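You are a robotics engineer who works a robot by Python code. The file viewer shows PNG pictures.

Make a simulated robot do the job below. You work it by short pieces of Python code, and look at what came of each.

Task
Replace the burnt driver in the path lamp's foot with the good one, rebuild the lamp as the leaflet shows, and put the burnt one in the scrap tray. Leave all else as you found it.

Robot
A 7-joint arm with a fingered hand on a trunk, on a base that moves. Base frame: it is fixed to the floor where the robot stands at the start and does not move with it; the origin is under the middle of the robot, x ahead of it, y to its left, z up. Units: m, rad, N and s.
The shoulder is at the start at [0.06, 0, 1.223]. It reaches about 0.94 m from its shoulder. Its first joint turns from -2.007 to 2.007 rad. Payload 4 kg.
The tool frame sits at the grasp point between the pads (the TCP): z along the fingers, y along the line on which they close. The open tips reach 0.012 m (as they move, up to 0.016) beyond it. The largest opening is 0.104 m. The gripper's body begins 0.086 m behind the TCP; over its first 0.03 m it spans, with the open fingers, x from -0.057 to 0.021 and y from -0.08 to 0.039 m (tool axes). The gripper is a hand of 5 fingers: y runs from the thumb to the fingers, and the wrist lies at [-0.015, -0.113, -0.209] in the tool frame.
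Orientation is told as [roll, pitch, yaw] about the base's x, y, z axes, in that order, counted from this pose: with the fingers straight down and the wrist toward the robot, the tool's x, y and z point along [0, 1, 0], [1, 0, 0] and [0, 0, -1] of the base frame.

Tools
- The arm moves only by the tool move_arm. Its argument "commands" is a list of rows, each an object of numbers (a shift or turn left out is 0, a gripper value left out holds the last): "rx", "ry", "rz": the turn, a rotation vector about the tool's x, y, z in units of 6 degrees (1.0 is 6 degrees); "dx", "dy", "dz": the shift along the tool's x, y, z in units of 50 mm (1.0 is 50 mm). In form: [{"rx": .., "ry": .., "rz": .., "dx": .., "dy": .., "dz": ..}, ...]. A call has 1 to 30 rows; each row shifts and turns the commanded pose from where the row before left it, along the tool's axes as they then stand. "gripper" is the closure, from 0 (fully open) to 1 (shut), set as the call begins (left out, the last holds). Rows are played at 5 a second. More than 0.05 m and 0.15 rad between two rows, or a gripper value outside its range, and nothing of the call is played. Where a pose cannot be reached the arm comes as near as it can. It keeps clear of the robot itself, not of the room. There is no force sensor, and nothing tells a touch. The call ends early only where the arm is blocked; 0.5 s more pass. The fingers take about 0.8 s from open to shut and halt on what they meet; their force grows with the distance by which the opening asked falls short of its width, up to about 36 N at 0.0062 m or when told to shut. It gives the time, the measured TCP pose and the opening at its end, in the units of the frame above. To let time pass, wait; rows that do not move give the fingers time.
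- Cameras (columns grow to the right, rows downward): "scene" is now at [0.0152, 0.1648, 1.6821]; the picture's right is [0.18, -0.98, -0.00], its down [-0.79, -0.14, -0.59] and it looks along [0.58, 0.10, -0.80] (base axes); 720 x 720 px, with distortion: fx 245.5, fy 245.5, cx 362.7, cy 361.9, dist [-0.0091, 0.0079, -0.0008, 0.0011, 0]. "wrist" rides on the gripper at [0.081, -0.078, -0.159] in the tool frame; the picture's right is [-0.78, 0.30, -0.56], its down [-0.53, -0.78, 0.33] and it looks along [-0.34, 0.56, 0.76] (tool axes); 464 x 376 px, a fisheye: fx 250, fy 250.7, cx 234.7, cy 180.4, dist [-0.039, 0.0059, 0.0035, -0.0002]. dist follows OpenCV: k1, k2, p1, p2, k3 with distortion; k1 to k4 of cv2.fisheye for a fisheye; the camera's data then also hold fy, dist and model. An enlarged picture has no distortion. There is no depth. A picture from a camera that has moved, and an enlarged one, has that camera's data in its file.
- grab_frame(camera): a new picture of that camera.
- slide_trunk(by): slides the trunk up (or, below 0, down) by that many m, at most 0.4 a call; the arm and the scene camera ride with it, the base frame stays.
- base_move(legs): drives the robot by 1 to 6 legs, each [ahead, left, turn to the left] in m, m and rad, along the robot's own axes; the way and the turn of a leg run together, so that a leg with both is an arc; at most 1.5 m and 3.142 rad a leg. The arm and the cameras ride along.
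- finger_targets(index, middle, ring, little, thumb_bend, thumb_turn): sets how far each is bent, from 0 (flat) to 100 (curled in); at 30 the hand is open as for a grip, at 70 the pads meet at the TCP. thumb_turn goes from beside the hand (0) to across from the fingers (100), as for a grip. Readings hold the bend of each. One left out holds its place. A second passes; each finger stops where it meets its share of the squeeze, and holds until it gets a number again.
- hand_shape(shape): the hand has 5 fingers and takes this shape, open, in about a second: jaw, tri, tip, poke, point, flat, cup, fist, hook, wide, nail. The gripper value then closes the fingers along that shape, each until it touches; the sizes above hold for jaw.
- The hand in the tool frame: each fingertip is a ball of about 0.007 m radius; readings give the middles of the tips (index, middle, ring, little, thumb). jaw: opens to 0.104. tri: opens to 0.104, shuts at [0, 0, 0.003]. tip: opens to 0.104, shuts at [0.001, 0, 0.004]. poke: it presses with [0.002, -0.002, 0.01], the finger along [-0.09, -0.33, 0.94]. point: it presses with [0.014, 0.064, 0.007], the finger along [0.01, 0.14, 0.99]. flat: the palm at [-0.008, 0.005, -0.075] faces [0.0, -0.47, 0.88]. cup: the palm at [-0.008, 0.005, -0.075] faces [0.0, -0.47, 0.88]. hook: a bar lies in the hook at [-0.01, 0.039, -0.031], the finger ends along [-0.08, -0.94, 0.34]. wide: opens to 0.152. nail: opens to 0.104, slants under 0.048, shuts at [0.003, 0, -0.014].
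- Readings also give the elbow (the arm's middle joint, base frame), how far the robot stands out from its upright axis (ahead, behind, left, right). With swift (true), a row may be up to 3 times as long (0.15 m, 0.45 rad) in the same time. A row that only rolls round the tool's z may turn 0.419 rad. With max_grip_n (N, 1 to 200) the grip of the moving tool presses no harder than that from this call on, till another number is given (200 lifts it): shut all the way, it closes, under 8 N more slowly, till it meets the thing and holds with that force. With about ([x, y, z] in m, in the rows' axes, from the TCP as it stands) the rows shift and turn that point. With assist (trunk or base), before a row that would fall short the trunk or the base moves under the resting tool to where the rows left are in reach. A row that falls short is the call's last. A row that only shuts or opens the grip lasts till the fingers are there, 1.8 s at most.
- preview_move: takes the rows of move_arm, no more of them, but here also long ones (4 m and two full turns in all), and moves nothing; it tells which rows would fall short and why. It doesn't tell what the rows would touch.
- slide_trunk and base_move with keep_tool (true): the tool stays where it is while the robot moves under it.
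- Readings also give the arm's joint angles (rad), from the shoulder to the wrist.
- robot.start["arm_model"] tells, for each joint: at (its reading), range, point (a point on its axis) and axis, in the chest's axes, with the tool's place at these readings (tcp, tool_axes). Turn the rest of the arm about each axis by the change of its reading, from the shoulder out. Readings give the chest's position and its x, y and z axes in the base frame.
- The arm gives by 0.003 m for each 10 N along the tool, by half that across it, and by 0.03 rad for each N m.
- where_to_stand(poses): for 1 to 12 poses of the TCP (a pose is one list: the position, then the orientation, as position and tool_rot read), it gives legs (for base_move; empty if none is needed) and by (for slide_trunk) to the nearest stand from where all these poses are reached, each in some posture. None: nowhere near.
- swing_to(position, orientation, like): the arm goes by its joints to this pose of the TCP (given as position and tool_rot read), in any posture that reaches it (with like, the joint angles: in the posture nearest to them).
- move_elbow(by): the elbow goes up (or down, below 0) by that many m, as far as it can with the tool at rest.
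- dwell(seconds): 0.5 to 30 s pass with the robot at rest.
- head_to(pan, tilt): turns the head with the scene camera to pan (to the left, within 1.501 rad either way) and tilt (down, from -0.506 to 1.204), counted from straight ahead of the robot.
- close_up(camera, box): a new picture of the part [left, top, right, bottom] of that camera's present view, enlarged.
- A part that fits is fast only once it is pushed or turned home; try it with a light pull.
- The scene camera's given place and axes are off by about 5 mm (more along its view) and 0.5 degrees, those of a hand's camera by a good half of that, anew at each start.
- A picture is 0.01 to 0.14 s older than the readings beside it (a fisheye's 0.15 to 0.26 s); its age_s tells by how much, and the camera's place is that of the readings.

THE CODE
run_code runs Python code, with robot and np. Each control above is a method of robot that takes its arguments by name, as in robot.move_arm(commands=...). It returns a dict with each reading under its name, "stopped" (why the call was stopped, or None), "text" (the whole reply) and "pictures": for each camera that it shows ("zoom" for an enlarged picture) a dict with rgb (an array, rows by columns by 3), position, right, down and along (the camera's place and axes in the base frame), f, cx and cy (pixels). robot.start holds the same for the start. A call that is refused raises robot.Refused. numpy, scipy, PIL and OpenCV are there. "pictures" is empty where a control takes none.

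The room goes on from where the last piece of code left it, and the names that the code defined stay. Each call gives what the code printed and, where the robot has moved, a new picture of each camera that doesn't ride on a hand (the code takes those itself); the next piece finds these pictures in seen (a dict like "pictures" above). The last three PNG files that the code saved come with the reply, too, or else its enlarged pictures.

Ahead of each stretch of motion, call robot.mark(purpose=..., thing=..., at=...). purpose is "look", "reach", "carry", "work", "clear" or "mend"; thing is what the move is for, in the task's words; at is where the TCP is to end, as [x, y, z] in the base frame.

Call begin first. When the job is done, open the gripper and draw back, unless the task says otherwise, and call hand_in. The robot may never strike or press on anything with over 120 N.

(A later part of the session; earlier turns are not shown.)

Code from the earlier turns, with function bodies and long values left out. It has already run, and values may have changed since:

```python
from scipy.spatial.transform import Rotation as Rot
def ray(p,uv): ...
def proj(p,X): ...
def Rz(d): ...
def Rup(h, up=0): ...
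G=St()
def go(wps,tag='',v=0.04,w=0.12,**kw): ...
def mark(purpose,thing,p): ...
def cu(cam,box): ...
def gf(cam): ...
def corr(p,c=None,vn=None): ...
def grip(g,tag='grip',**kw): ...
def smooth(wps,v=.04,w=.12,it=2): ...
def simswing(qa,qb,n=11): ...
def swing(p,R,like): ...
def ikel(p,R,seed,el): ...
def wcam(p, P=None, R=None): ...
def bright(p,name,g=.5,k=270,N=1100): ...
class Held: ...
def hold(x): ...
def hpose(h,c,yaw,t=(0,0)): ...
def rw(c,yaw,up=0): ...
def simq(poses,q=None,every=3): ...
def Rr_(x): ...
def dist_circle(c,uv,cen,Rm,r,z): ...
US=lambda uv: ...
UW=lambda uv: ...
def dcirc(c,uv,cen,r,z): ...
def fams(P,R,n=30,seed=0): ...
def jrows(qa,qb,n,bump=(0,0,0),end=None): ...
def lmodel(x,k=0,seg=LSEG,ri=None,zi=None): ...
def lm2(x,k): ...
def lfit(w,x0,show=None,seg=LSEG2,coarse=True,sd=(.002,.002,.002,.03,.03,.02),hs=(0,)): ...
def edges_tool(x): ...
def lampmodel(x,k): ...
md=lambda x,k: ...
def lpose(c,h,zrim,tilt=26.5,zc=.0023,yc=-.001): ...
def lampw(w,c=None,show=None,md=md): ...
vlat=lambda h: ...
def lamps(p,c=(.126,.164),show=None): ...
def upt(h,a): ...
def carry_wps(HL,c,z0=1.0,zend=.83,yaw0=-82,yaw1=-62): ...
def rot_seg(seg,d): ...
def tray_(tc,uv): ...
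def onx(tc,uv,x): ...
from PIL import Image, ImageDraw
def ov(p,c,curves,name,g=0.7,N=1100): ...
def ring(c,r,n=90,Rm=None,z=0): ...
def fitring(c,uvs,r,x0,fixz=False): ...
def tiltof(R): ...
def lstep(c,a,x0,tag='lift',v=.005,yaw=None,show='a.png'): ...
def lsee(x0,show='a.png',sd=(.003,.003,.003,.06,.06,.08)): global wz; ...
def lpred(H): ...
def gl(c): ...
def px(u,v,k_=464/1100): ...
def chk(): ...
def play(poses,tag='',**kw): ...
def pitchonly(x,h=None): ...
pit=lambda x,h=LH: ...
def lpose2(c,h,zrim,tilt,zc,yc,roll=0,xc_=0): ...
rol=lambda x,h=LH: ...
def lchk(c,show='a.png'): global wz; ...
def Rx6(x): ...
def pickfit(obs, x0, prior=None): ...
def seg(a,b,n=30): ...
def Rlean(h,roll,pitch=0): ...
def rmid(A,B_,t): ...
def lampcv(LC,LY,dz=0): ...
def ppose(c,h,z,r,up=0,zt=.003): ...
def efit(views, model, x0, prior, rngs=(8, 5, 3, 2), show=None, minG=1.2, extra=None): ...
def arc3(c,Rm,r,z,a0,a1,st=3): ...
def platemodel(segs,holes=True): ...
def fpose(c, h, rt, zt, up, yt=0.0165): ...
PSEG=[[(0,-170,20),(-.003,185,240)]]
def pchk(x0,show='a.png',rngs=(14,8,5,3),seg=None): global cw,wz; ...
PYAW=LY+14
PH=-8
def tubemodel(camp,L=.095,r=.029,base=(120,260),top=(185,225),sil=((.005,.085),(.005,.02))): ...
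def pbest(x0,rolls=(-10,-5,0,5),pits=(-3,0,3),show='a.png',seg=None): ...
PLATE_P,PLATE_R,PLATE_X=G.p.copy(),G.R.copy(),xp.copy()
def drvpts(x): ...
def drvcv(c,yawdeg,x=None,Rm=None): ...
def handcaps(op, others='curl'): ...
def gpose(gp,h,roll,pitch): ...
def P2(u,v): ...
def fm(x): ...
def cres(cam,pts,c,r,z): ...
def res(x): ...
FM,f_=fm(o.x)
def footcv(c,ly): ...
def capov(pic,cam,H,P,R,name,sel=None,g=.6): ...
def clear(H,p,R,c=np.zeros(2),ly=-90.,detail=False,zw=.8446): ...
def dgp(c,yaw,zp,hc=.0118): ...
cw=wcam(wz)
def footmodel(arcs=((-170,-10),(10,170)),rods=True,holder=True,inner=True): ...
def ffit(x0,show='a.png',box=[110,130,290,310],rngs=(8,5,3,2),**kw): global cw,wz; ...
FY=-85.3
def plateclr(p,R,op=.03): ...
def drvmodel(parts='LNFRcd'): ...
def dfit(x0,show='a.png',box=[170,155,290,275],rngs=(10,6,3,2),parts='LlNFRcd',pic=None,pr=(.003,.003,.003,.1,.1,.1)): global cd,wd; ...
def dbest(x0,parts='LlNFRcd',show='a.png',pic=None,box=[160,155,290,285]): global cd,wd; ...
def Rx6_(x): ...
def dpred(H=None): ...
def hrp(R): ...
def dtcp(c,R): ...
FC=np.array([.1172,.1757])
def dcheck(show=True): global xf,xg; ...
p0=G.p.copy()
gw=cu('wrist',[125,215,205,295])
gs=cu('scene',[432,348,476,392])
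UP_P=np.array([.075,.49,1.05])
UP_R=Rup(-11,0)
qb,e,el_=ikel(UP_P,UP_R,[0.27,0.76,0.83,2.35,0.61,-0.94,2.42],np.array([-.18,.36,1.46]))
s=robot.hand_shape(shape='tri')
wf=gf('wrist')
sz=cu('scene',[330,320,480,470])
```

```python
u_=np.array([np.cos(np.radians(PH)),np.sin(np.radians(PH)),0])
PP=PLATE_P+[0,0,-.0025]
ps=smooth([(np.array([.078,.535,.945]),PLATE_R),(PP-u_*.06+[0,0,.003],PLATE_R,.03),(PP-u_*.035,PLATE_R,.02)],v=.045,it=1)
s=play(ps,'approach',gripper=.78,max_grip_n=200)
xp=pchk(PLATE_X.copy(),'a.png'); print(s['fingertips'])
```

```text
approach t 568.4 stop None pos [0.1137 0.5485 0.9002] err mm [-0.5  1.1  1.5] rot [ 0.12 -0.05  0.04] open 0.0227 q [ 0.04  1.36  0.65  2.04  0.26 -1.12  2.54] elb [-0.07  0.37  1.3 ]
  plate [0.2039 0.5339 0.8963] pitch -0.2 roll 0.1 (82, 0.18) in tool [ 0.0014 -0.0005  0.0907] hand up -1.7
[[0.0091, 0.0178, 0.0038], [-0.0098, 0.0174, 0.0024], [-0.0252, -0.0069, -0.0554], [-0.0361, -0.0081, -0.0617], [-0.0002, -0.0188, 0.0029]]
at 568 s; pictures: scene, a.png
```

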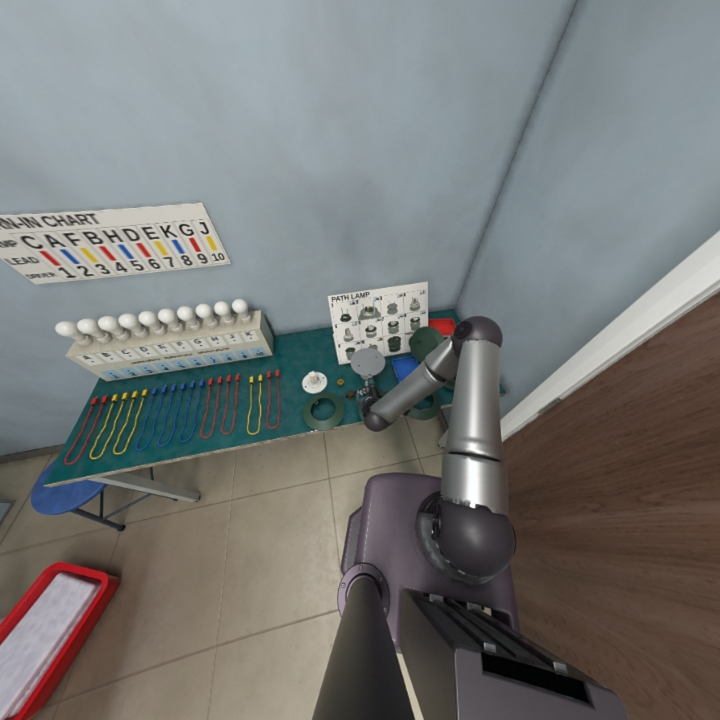

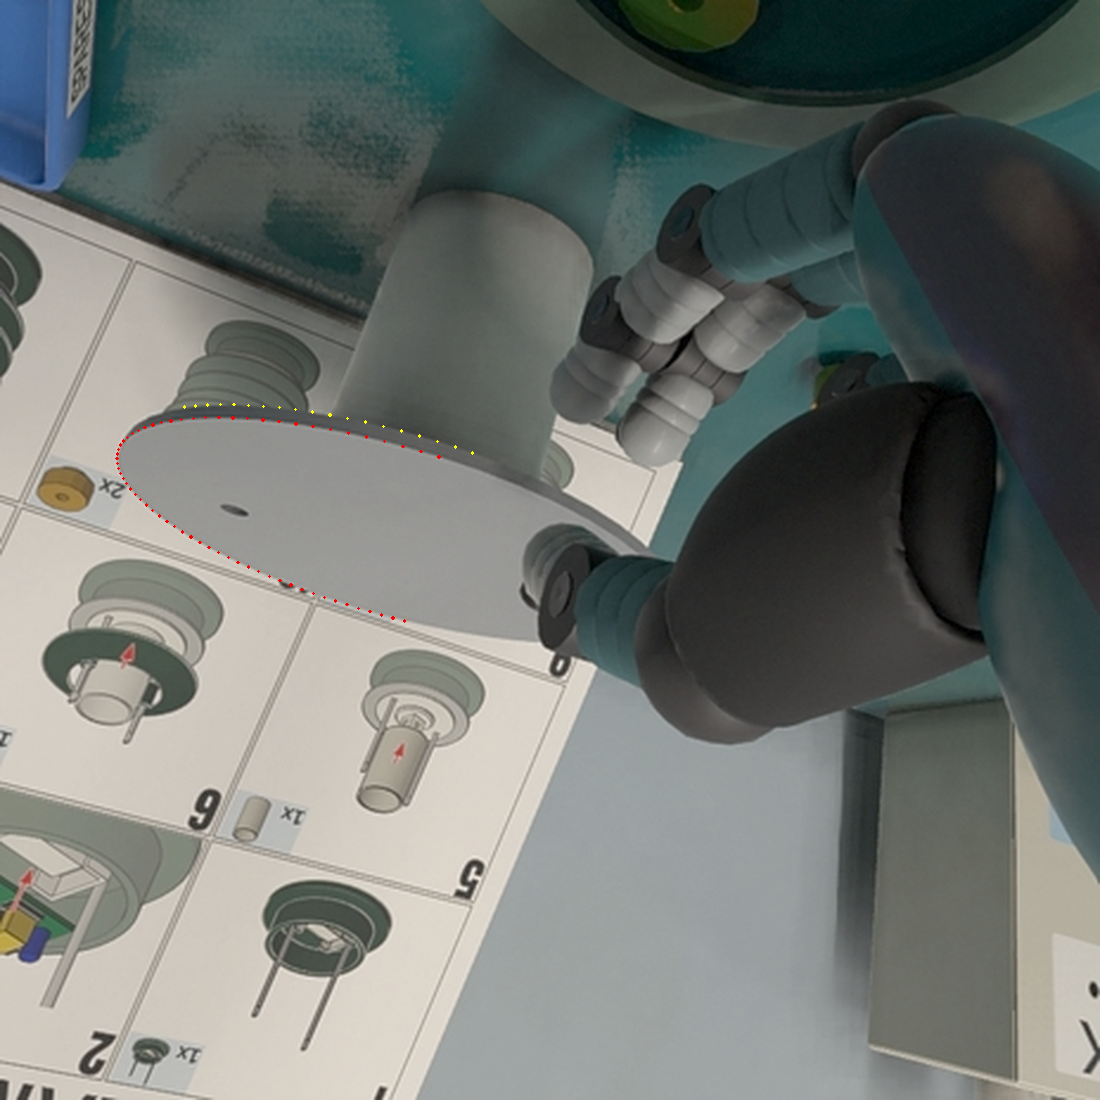

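```python
tp=np.r_[xp[:2]-u_[:2]*.0555,xp[2]+.0012]; print(tp)
s=go([(tp,G.R)],'in',v=.01)
xp=pchk(xp,'c.png')
s=grip(1.0)
xp=pchk(xp,'b.png')
mark('carry','grey plate',np.r_[FC-.055*np.array([np.cos(np.radians(-23)),np.sin(np.radians(-23))]),.85])
s=go([(G.p+[0,0,.03],G.R)],'lift',v=.008)
xp[2]+=.03; xp=pchk(xp,'a.png'); print(s['fingertips'])
```

```text
[0.149  0.5416 0.8975]
in t 569.9 stop None pos [0.1507 0.542  0.8969] err mm [ 1.7  0.4 -0.6] rot [ 0.29 -0.01 -0.07] open 0.0241 q [ 0.05  1.36  0.65  1.94  0.27 -1.02  2.5 ] elb [-0.07  0.36  1.3 ]
  plate [0.2042 0.5348 0.8973] pitch -0.1 roll -0.1 (83, 0.05) in tool [-0.0008 -0.0014  0.0556] hand up -1.7
grip t 571.6 stop None pos [0.1508 0.5417 0.8967] err mm [ 1.8  0.1 -0.8] rot [ 0.18 -0.01  0.1 ] open 0.0001 q [ 0.05  1.36  0.65  1.94  0.27 -1.02  2.5 ] elb [-0.07  0.36  1.3 ]
   tips [[0.0099, 0.0056, 0.0026], [-0.0093, 0.0061, 0.0027], [-0.0251, -0.0059, -0.0581], [-0.0355, -0.0079, -0.0636], [0.0009, -0.0058, 0.002]] [71.0, 70.0, 97.0, 98.0, 70.0, 100.0]
  plate [0.2035 0.5345 0.8984] pitch -0.9 roll 2.1 (82, 0.04) in tool [-0.0005 -0.0025  0.0549] hand up -1.7
lift t 573.1 stop None pos [0.1505 0.542  0.9274] err mm [ 1.5  0.4 -0.1] rot [0.23 0.04 0.05] open 0.0001 q [ 0.07  1.27  0.69  1.99  0.33 -1.    2.48] elb [-0.08  0.36  1.33]
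  plate [0.2405 0.5341 0.9171] pitch 3.0 roll 7.7 (78, 0.46) in tool [-0.004   0.0081  0.092 ] hand up -1.7
[[0.0084, 0.0061, 0.0028], [-0.0093, 0.0061, 0.0027], [-0.0252, -0.0038, -0.0661], [-0.0369, -0.0046, -0.0715], [0.0009, -0.0058, 0.002]]
at 573 s; pictures: scene, c.png, b.png, a.png
```

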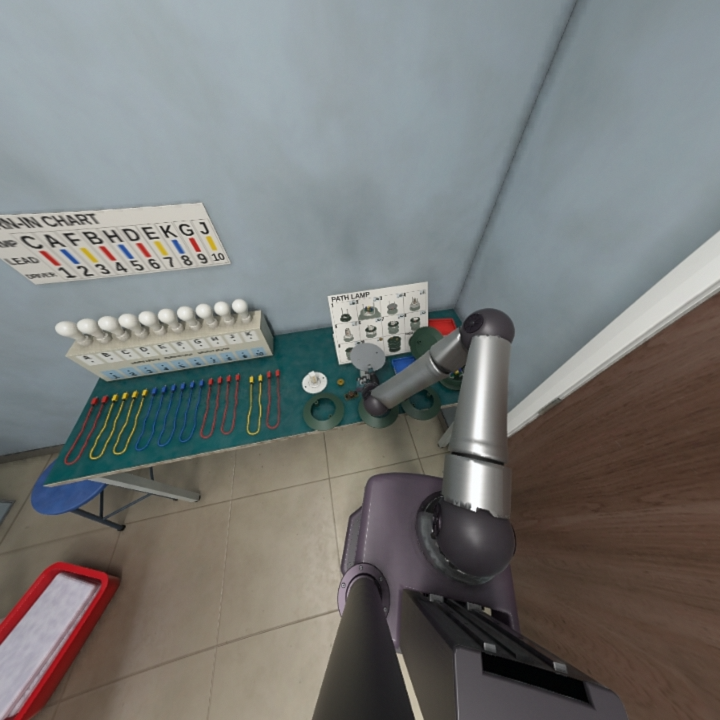

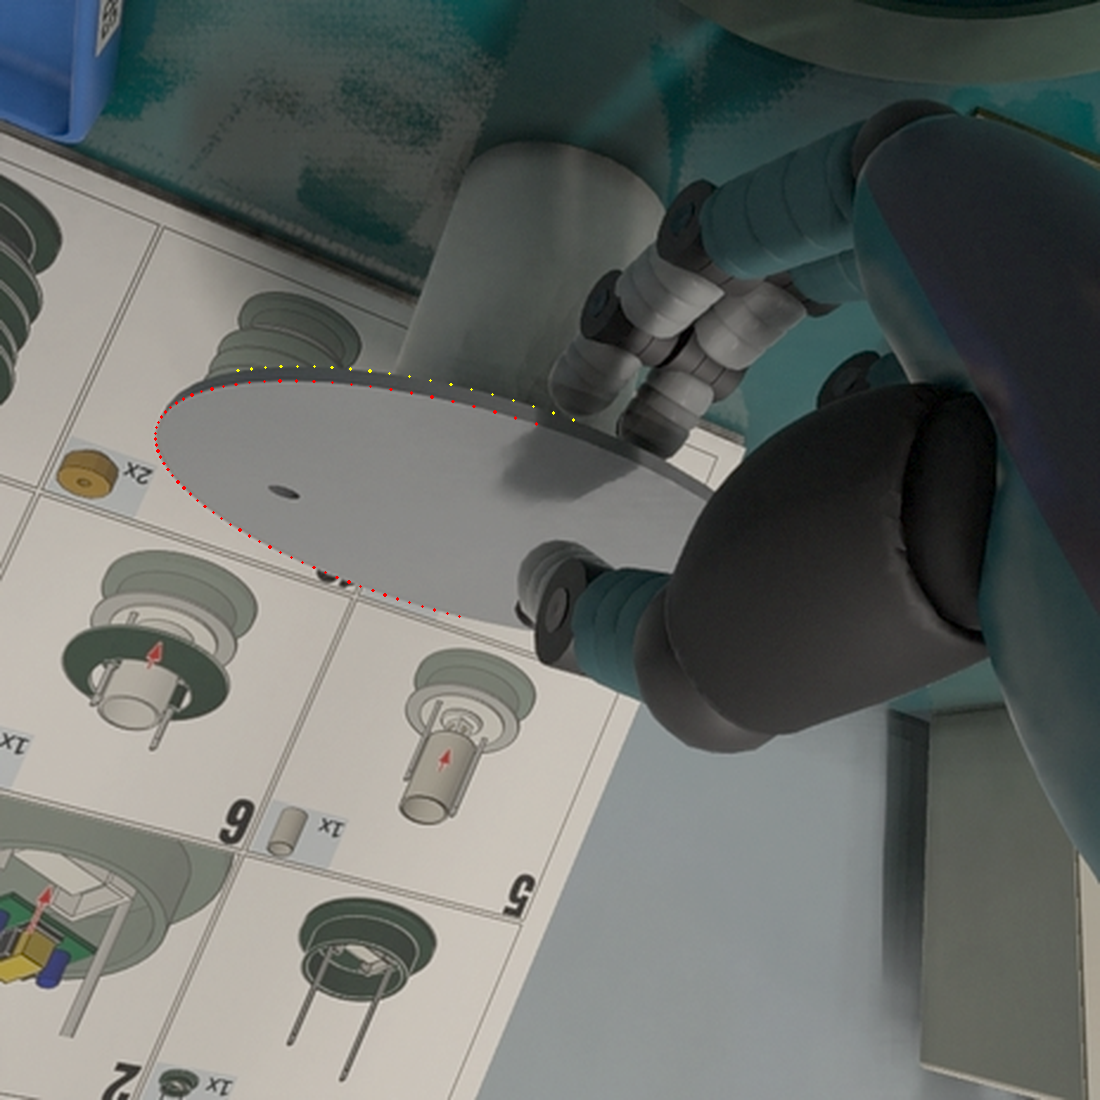

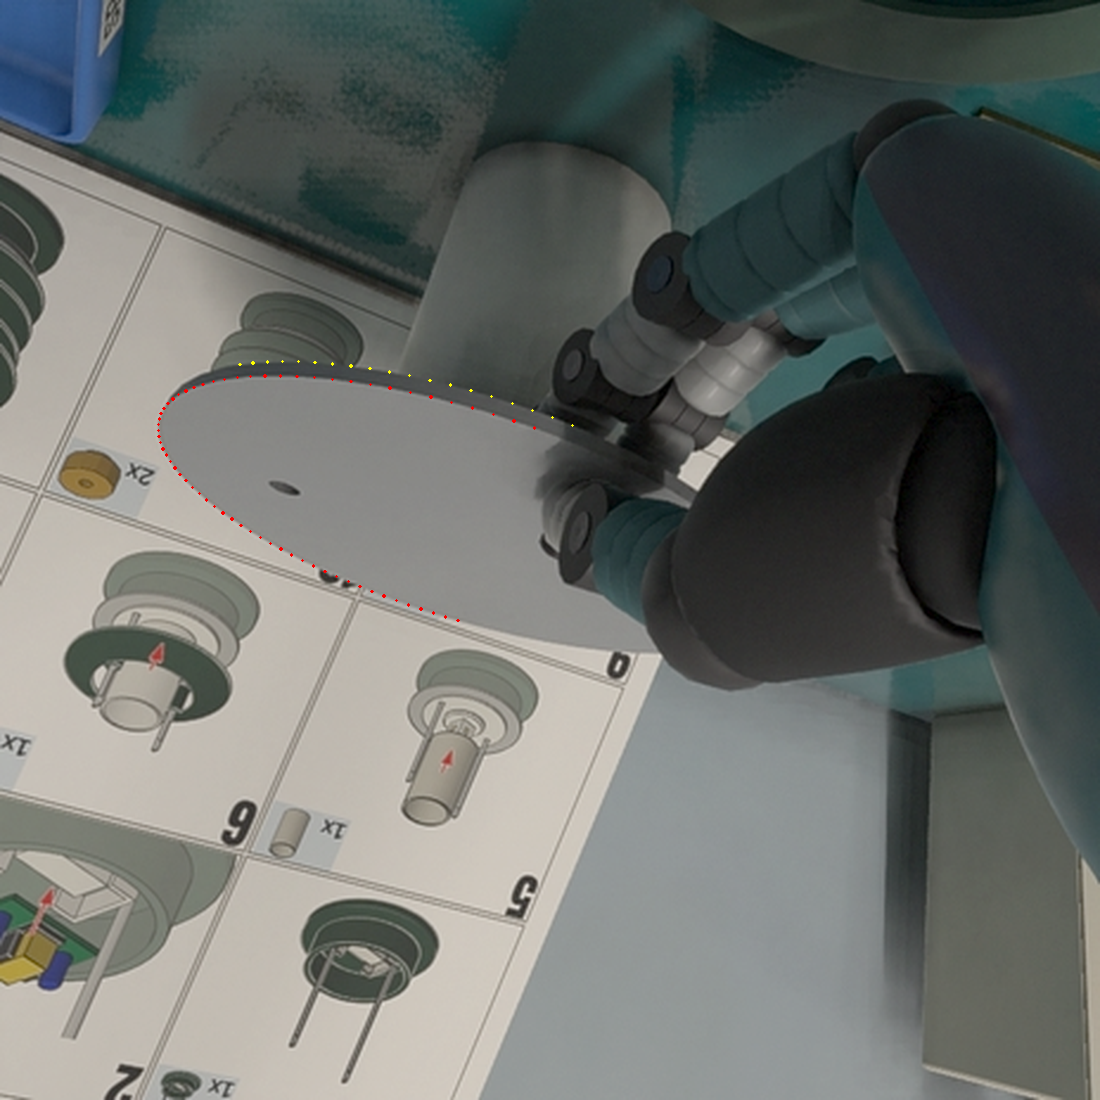

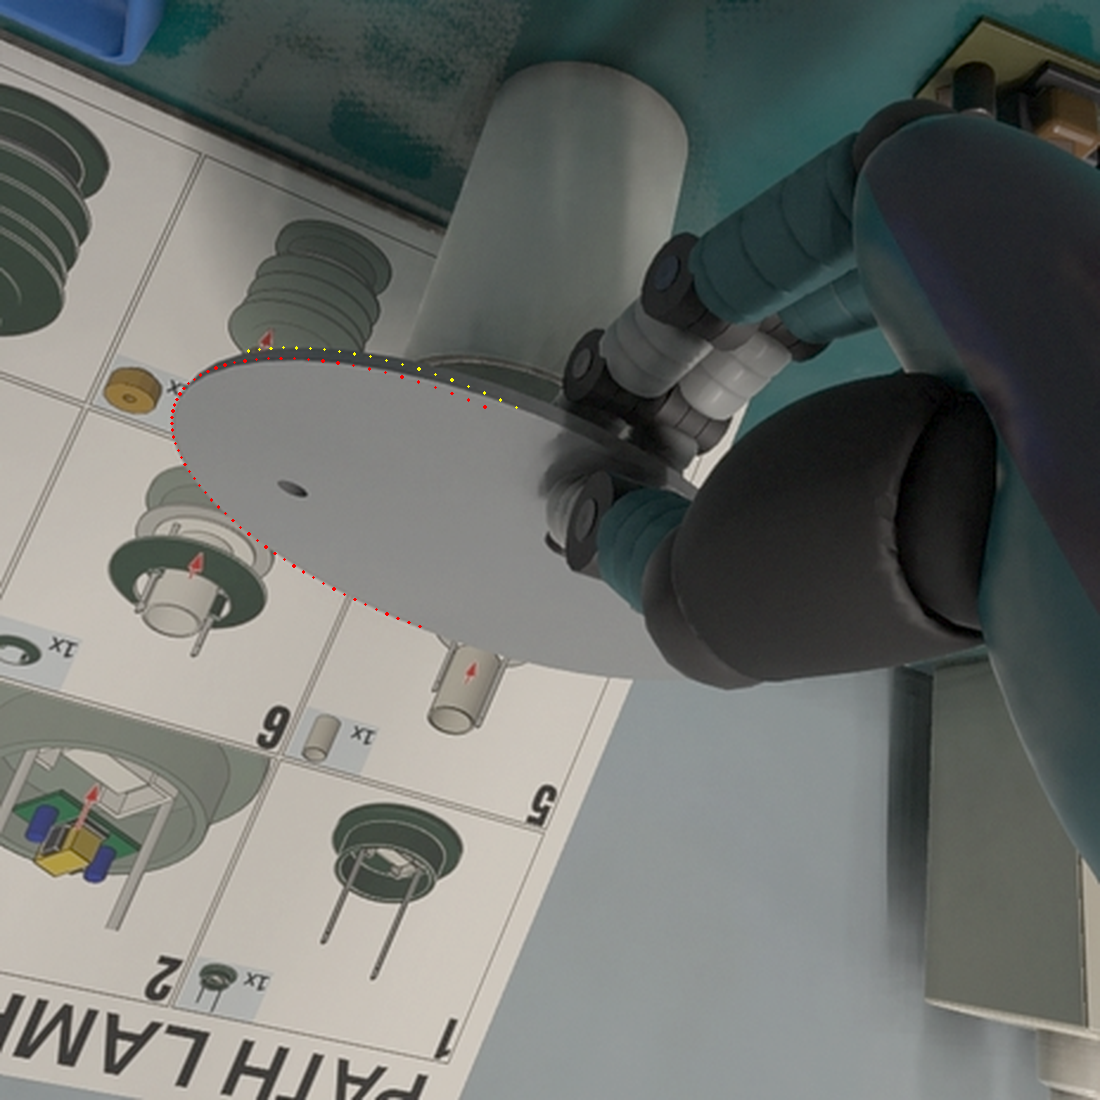

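```python
x0=np.r_[G.p+G.R@[-.001,-.002,.055],0,0,np.radians(PYAW)]
xp=pbest(x0,rolls=(0,3,6,9),pits=(-2,0,2))
print(PSEG,(xp[:3]-G.p)@G.R)
sp=cu('scene',[342,332,392,382]); bright(sp,'b.png',g=.6)
```

```text
plate [0.2042 0.536  0.9295] pitch 1.1 roll 6.0 (79, 0.09)
[[(0, -170, 20), (-0.003, 185, 240)]] [-0.0021 -0.0034  0.0554]
at 573 s; pictures: a.png, b.png
```

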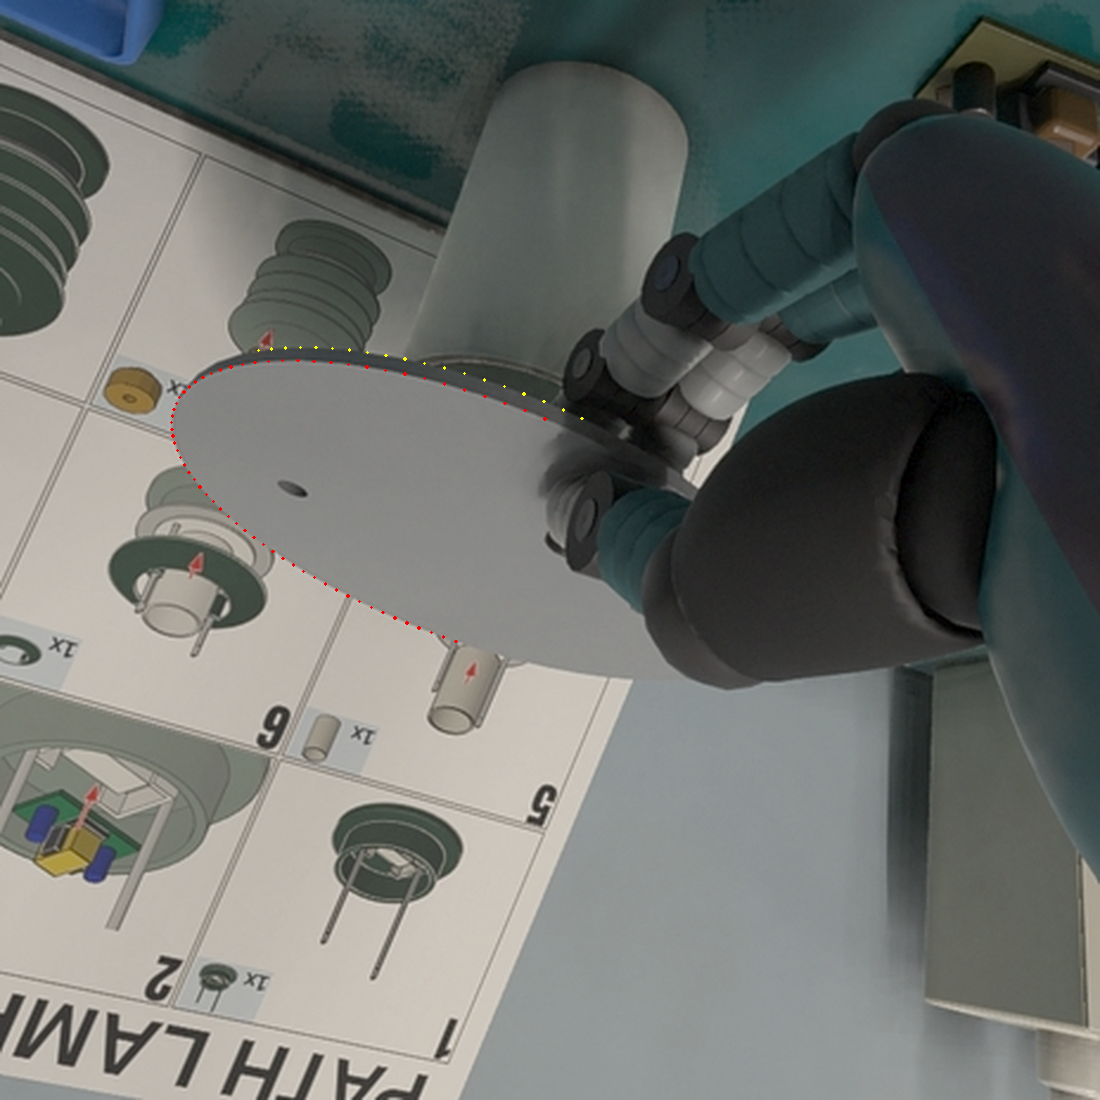

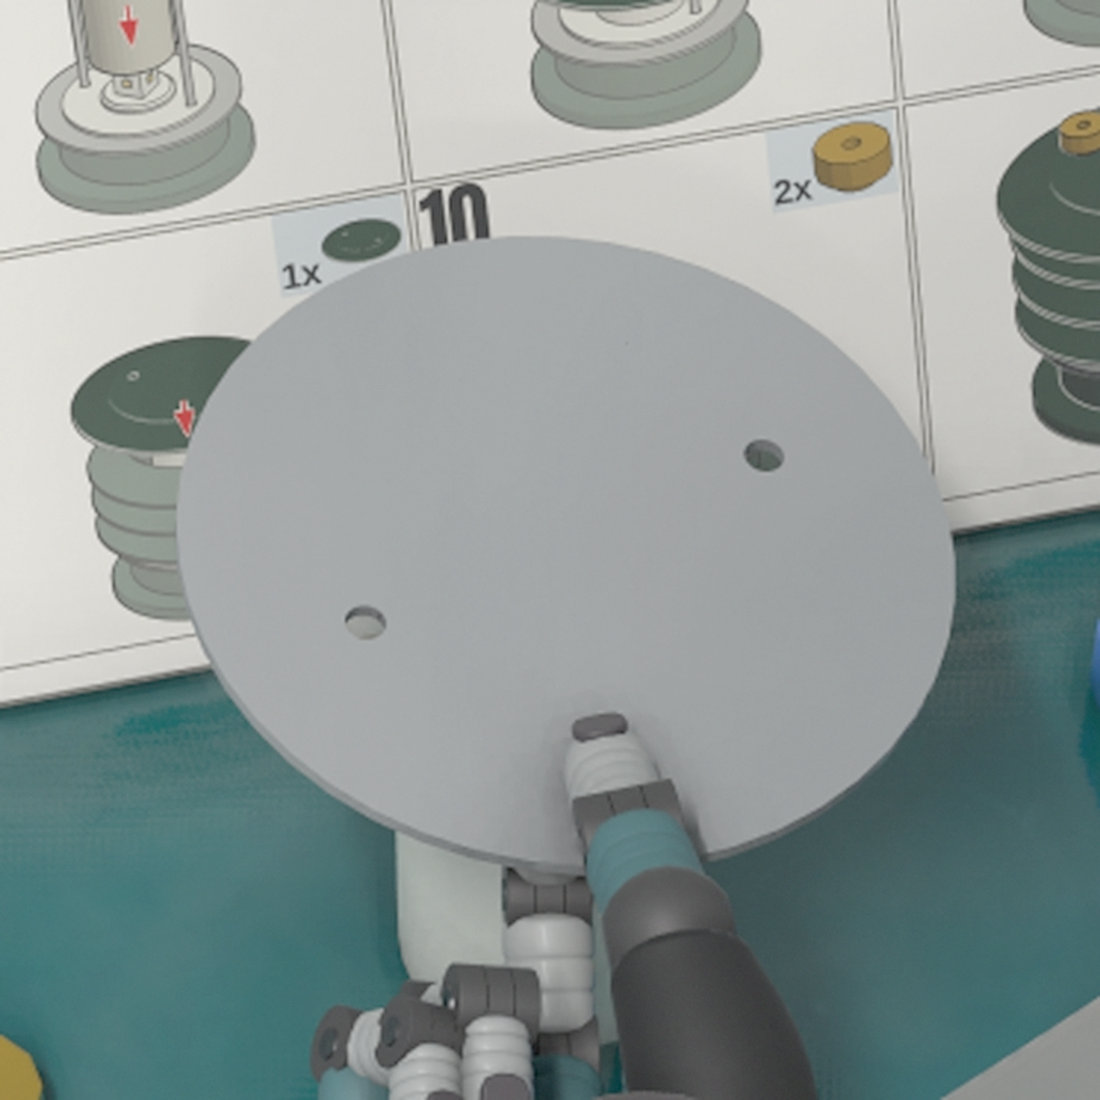

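```python
def onplane(cam,uv,x):
    n=Rot.from_rotvec([x[3],x[4],0]).as_matrix()[:,2]; o=np.array(cam['position']); d=ray(cam,uv); return o+d*((x[:3]-o)@n)/(d@n)
cs=corr(sp); hL=onplane(cs,P2(365,622),xp); hR=onplane(cs,P2(764,455),xp); hw=onplane(cw,px(292,489),xp)
yaw=np.degrees(np.arctan2(*(hR-hL)[1::-1])); print(hL,hR,(hL+hR)/2,np.linalg.norm(hR-hL),yaw,'wrist hole',hw,np.linalg.norm(hw-xp[:3]),np.degrees(np.arctan2(*(hw-xp[:3])[1::-1])))
xp[5]=np.radians(yaw)
HP=((xp[:3]-G.p)@G.R,G.R.T@Rot.from_rotvec([xp[3],xp[4],0]).as_matrix()@Rz(yaw))
def xpred(H):
    R=G.R@H[1]; n=R[:,2]; ax=np.cross([0,0,1],n); rv=ax/np.linalg.norm(ax)*np.arccos(n[2]); Ry=Rot.from_rotvec(rv).as_matrix().T@R
    return np.r_[G.p+G.R@H[0],rv[:2],np.arctan2(Ry[1,0],Ry[0,0])]
def hposeH(H,c,yaw,tilt=(0,0)):
    R=Rot.from_rotvec([*np.radians(tilt),0]).as_matrix()@Rz(yaw)@H[1].T; return np.array(c)-R@H[0],R
PH=PH+(FY-yaw); print(PH)
RA=Rup(PH,-2.5); pa=np.r_[FC,.985]-RA@HP[0]
ps=smooth([(G.p+[-.01,-.02,.04],G.R,.03),(np.array([.10,.36,1.0]),rmid(G.R,RA,.5)),(pa+[0,.03,.012],RA),(pa,RA,.02)],v=.04,it=1); q_=simq(ps,every=4)
```

```text
[0.1924 0.5722 0.9327] [0.2192 0.493  0.9256] [0.2058 0.5326 0.9292] 0.08388213057410784 -71.2837221143603 wrist hole [0.218  0.4965 0.9259] 0.04198142505180492 -70.74946621962049
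-22.016277885639695
0 [0.145 0.534 0.944] [ 0.09  1.22  0.7   2.03  0.35 -0.99  2.47] 0.0 elb [-0.09  0.36  1.34] wr [-0.06  0.56  1.06]
4 [0.112 0.41  0.99 ] [ 0.39  1.01  0.67  2.18  0.26 -0.84  2.49] 0.0 elb [-0.17  0.3   1.41] wr [-0.09  0.46  1.11]
8 [0.074 0.258 0.997] [ 0.7   0.94  0.59  2.14  0.07 -0.66  2.52] 0.0 elb [-0.25  0.26  1.43] wr [-0.11  0.34  1.12]
11 [0.065 0.195 0.984] [ 0.81  1.    0.57  2.04 -0.05 -0.57  2.53] 0.0 elb [-0.28  0.23  1.41] wr [-0.12  0.28  1.11]
at 573 s; pictures: none, as the robot has not moved
```

```python
s=play(ps,'carry')
wz=cu('wrist',[120,120,330,330]); cw=wcam(wz)
xp=pbest(xpred(HP),rolls=(-9,-6,-3,0,3),pits=(-2,0,2)); print((xp[:3]-G.p)@G.R)
sp=cu('scene',[436,332,496,392]); bright(sp,'b.png',g=.6)
wf=gf('wrist'); Image.fromarray(np.clip((wf['rgb']/255.)**.6*270,0,255).astype(np.uint8)).resize((1392,1128),Image.LANCZOS).save('c.png')
```

```text
carry t 576.9 stop None pos [0.0666 0.1942 0.9842] err mm [ 1.7 -0.4  0.2] rot [-0.16  0.01 -0.02] open 0.0001 q [ 0.8   0.99  0.56  2.04 -0.06 -0.57  2.55] elb [-0.27  0.24  1.42]
  plate [0.117  0.1761 0.9853] pitch 0.4 roll -0.0 (73, 0.03)
[-0.0024 -0.0037  0.055 ]
at 577 s; pictures: scene, a.png, b.png, c.png
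```

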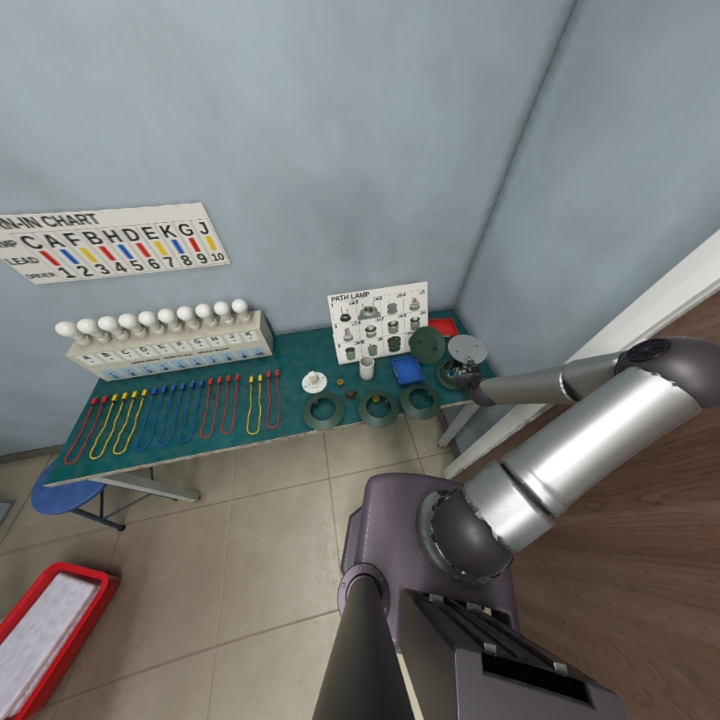

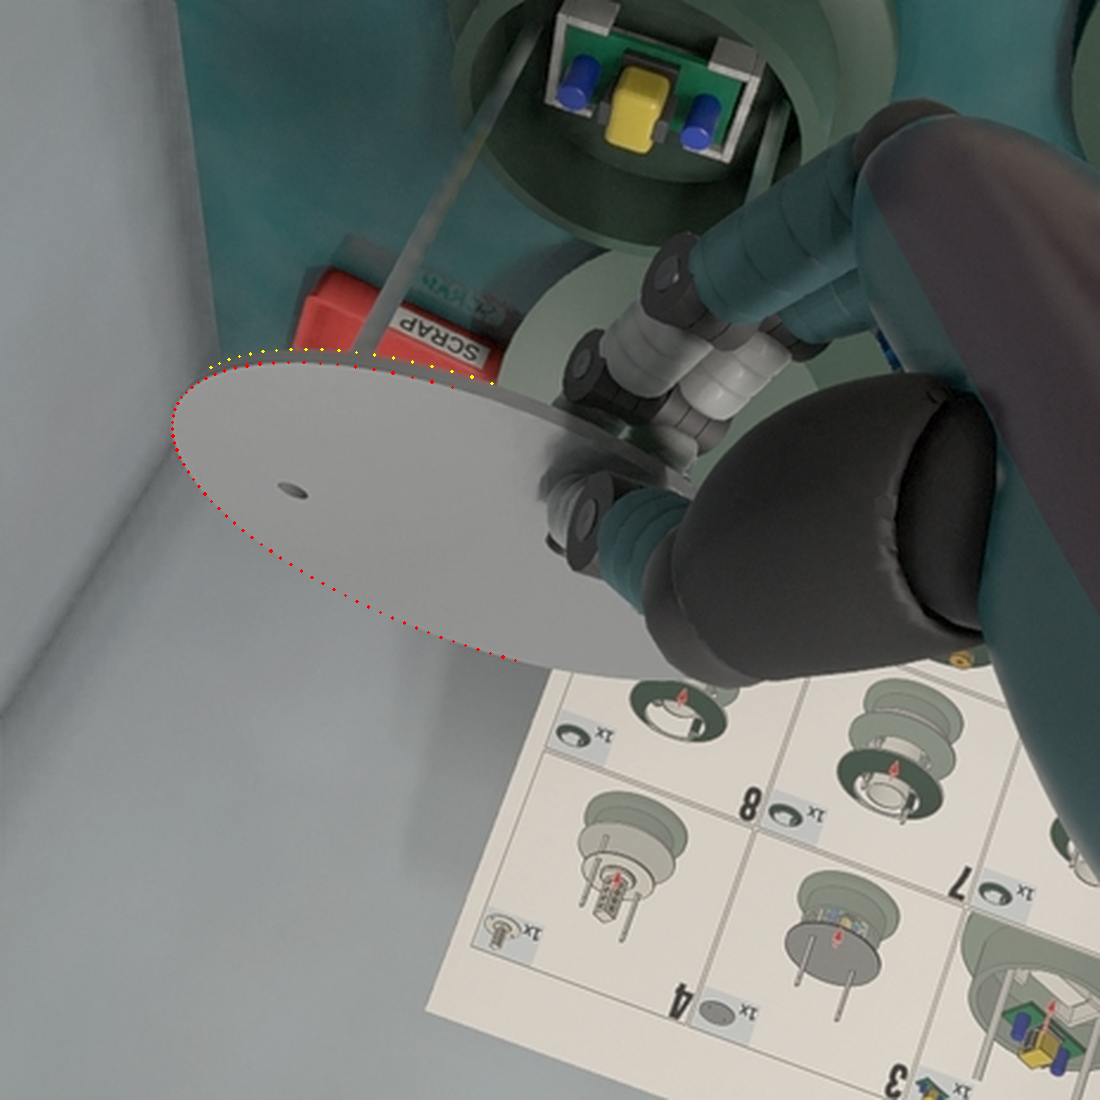

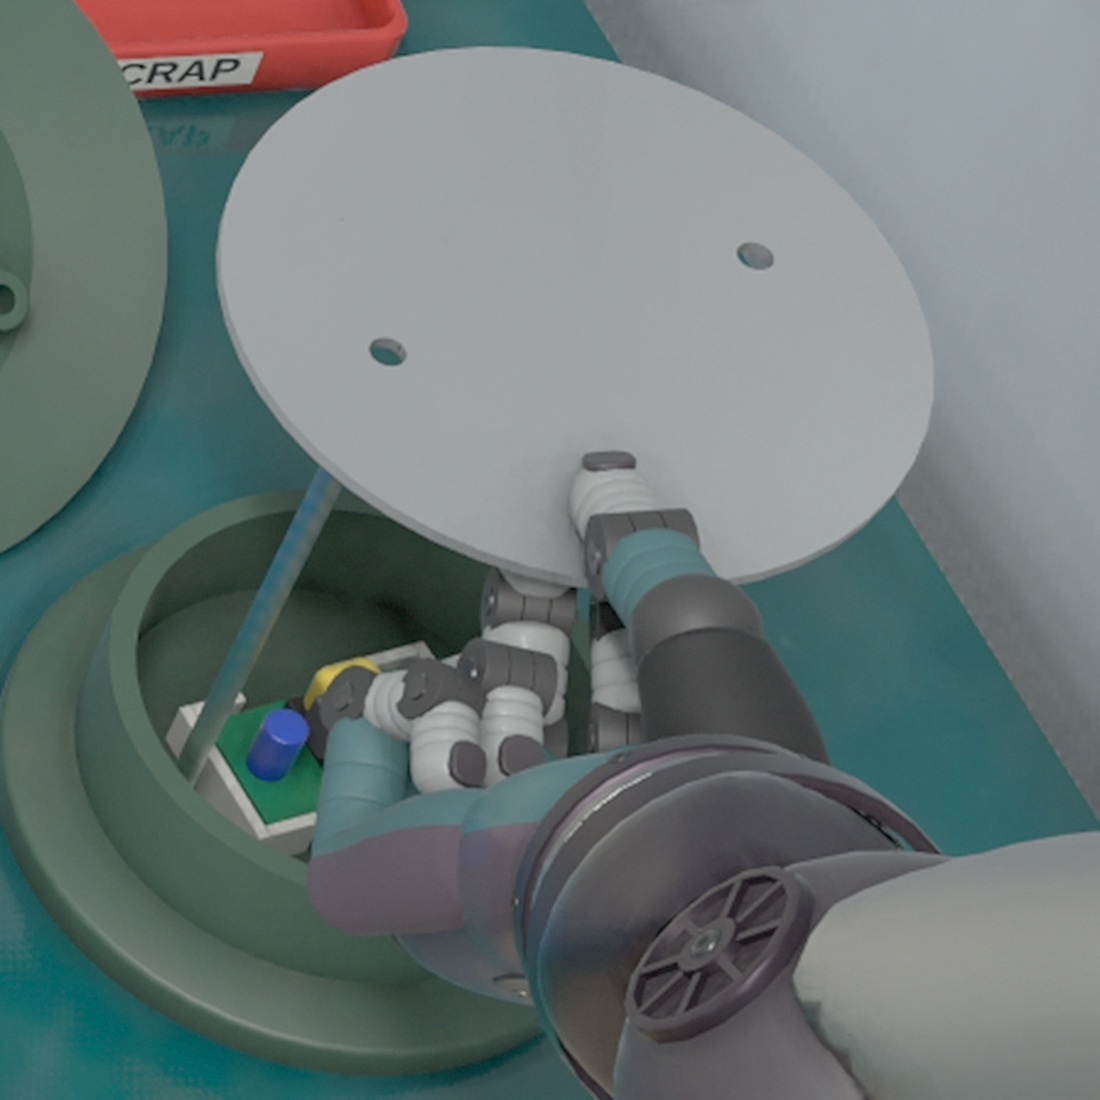

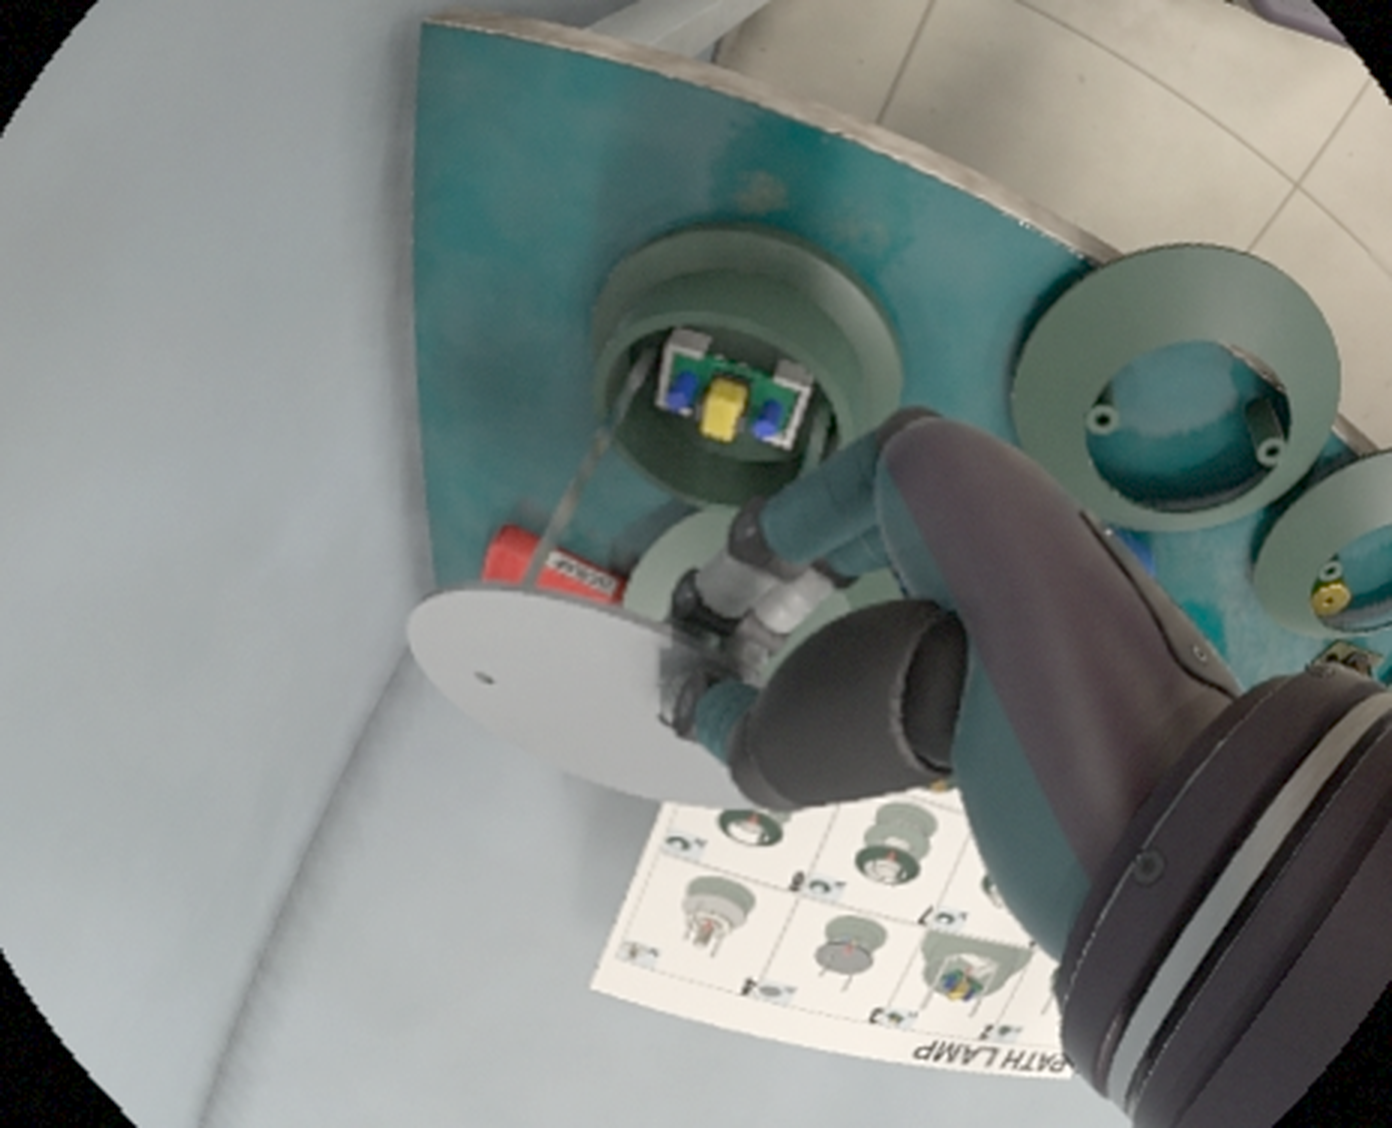

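```python
def rodmodel(cam,arcs,rods,holder=False,inner=True):
    def md(x,i):
        d=FM; R=Rot.from_rotvec([x[4],x[5],0]).as_matrix()@Rz(np.degrees(x[3])); c=x[:3]; f=lambda a,b,z:c+R@np.array([a,b,z-d['zw']]); out=[]
        for a0,a1 in arcs:
            t=np.radians(np.arange(a0,a1+1,4.))
            for r in((d['ro'],d['ri']) if inner else (d['ro'],)): out.append(np.array([f(r*np.cos(a),r*np.sin(a),d['zw']) for a in t]))
        cp=np.array(cam['position'])
        for sg,z0,z1 in rods:
            a,b=f(sg*RS,0,z0),f(sg*RS,0,z1); n=np.cross(R[:,2],a-cp); n/=np.linalg.norm(n); m=max(6,int((z1-z0)/.003))
            out+=[seg(a+k*.0025*n,b+k*.0025*n,m) for k in(-1,1)]
        return out
    return md
RS=.0417
w2=cu('wrist',[160,80,320,240]); c2=wcam(w2)
xfw,q_=efit([(w2,c2)],rodmodel(c2,[(-180,110)],[(1,.85,.935),(-1,.825,.85)]),np.r_[FC,.8465,np.radians(FY),0,0],[.004,.004,.003,.01,.004,.004],rngs=(10,6,3,2),show=['a.png'])
print('wrist foot',np.round(xfw[:3],4),np.degrees(xfw[3:]),q_)
cs=corr(sp)
xfs,q_=efit([(sp,cs)],rodmodel(cs,[(110,240)],[(-1,.85,.925)]),np.r_[FC,.8465,np.radians(FY),0,0],[.004,.004,.0005,.01,.002,.002],rngs=(12,6,3,2),show=['b.png'])
print('scene foot',np.round(xfs[:3],4),np.degrees(xfs[3:]),q_)
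def rodxy(x,z): 
    R=Rot.from_rotvec([x[4],x[5],0]).as_matrix()@Rz(np.degrees(x[3])); return [x[:3]+R@np.array([sg*RS,0,z-x[2]]) for sg in(-1,1)]
hw=onplane(cw,px(293,490),xp); print('wrist: hole R',hw,'rods',rodxy(xfw,.965))
for z in(.983,.985,.987):
    x1=xp.copy(); x1[2]=z; print(z,'scene holes-rods',[np.round((onplane(cs,P2(*h),x1)-r)[:2]*1e3,1) for h,r in zip([(387,351),(755,256)],rodxy(xfs,.965))])
```

```text
wrist foot [0.1153 0.1762 0.8467] [-86.7107   0.6035   0.0544] (207, 0.24)
scene foot [0.1194 0.1739 0.8466] [-84.8607   0.0599  -0.0797] (99, 0.22)
wrist: hole R [0.1202 0.1343 0.9854] rods [array([0.1131, 0.2166, 0.9654]), array([0.1178, 0.1334, 0.9646])]
0.983 scene holes-rods [array([ 1.7, -0.2]), array([ 1.1, -1.2])]
0.985 scene holes-rods [array([0.3, 1.1]), array([-0.3,  0.4])]
0.987 scene holes-rods [array([-1.1,  2.4]), array([-1.7,  1.9])]
at 577 s; pictures: a.png, b.png
```

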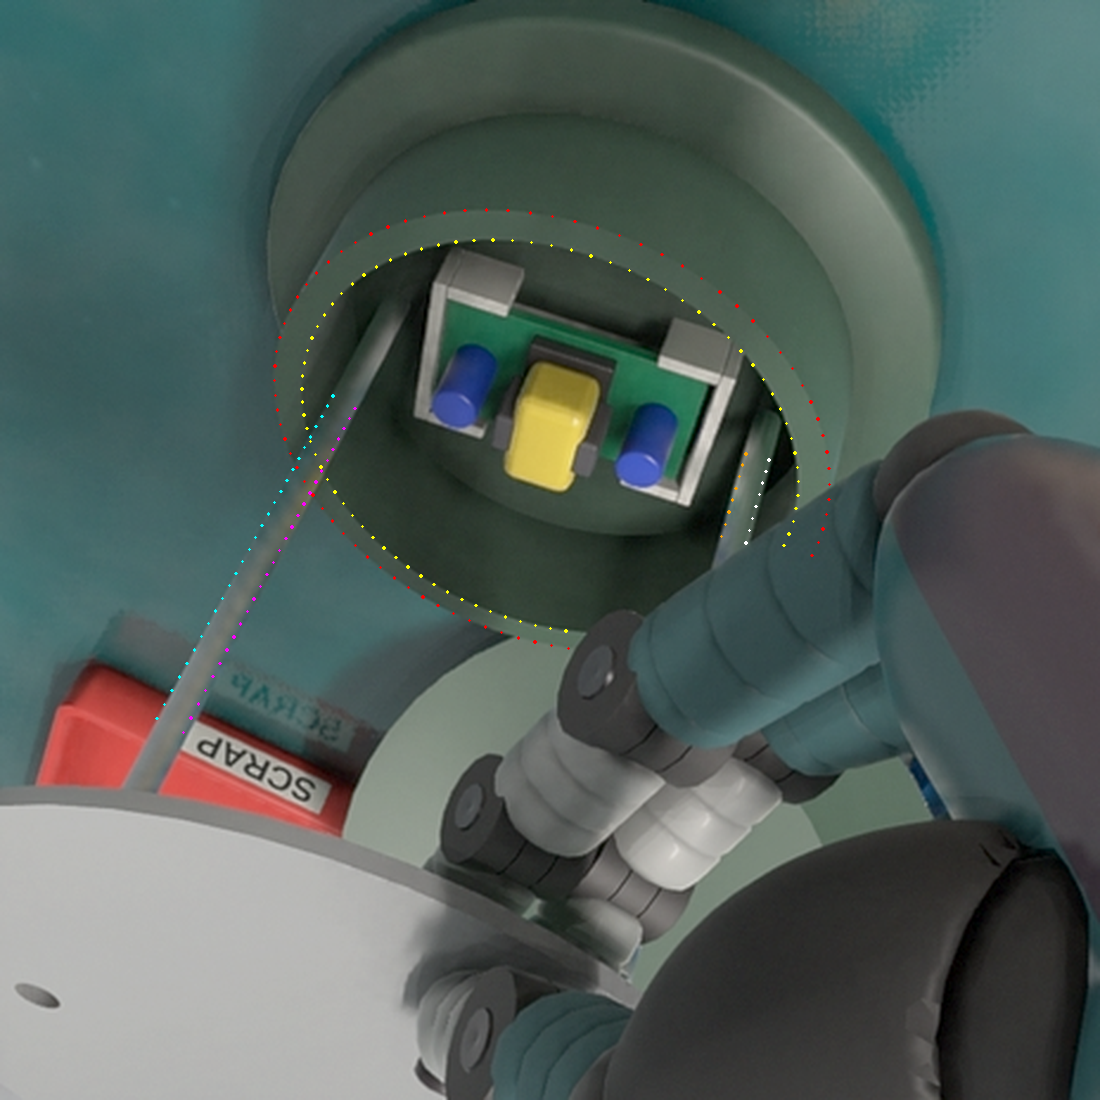

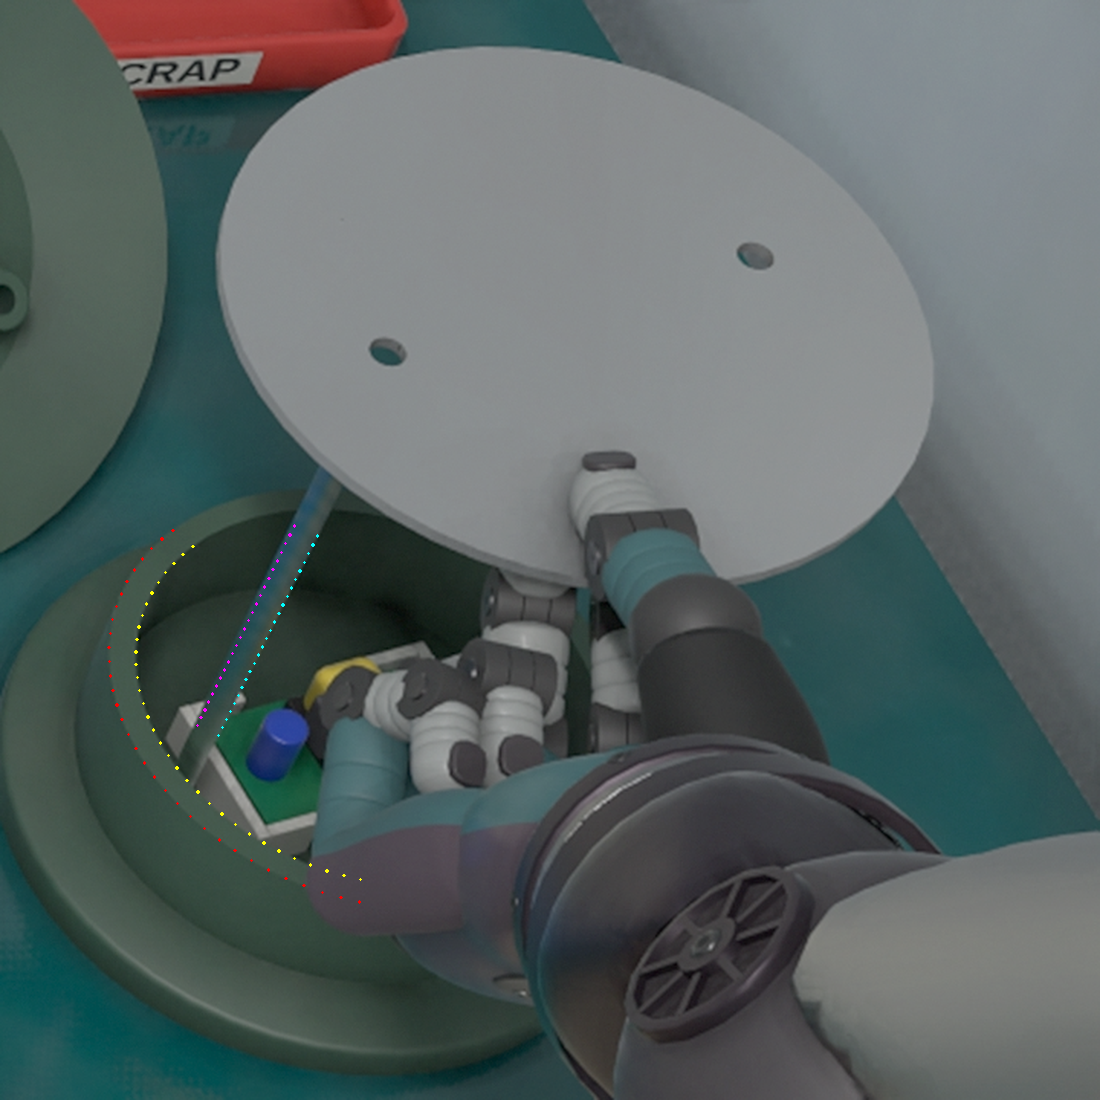

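```python
HP=((xp[:3]-G.p)@G.R,G.R.T@Rot.from_rotvec([xp[3],xp[4],0]).as_matrix()@Rz(np.degrees(xp[5])))
s=go([(G.p+[-.0013,-.0004,-.0155],G.R)],'down',v=.005)
def plook():
    global xp,sp,wz,cw
    wz=cu('wrist',[120,120,330,330]); cw=wcam(wz)
    xp=pbest(xpred(HP),rolls=(-3,0,3),pits=(0,),show='c.png'); print('in tool',(xp[:3]-G.p)@G.R)
    sp=cu('scene',[446,336,486,376]); cs=corr(sp)
    ov(sp,cs,[np.array(rodxy(xfs,.9635))],'b.png',g=.6)
    w3=cu('wrist',[140,175,215,250]); bright(w3,'a.png',g=.6)
plook()
```

```text
down t 578.2 stop None pos [0.0645 0.1941 0.9695] err mm [ 0.8 -0.1  1. ] rot [-0.16  0.07  0.04] open 0.0001 q [ 0.8   1.03  0.55  2.03 -0.08 -0.6   2.54] elb [-0.27  0.23  1.4 ]
  plate [0.1155 0.1757 0.9699] pitch 0.4 roll -0.0 (74, 0.07)
in tool [-0.0024 -0.0037  0.0549]
at 578 s; pictures: scene, c.png, b.png, a.png
```

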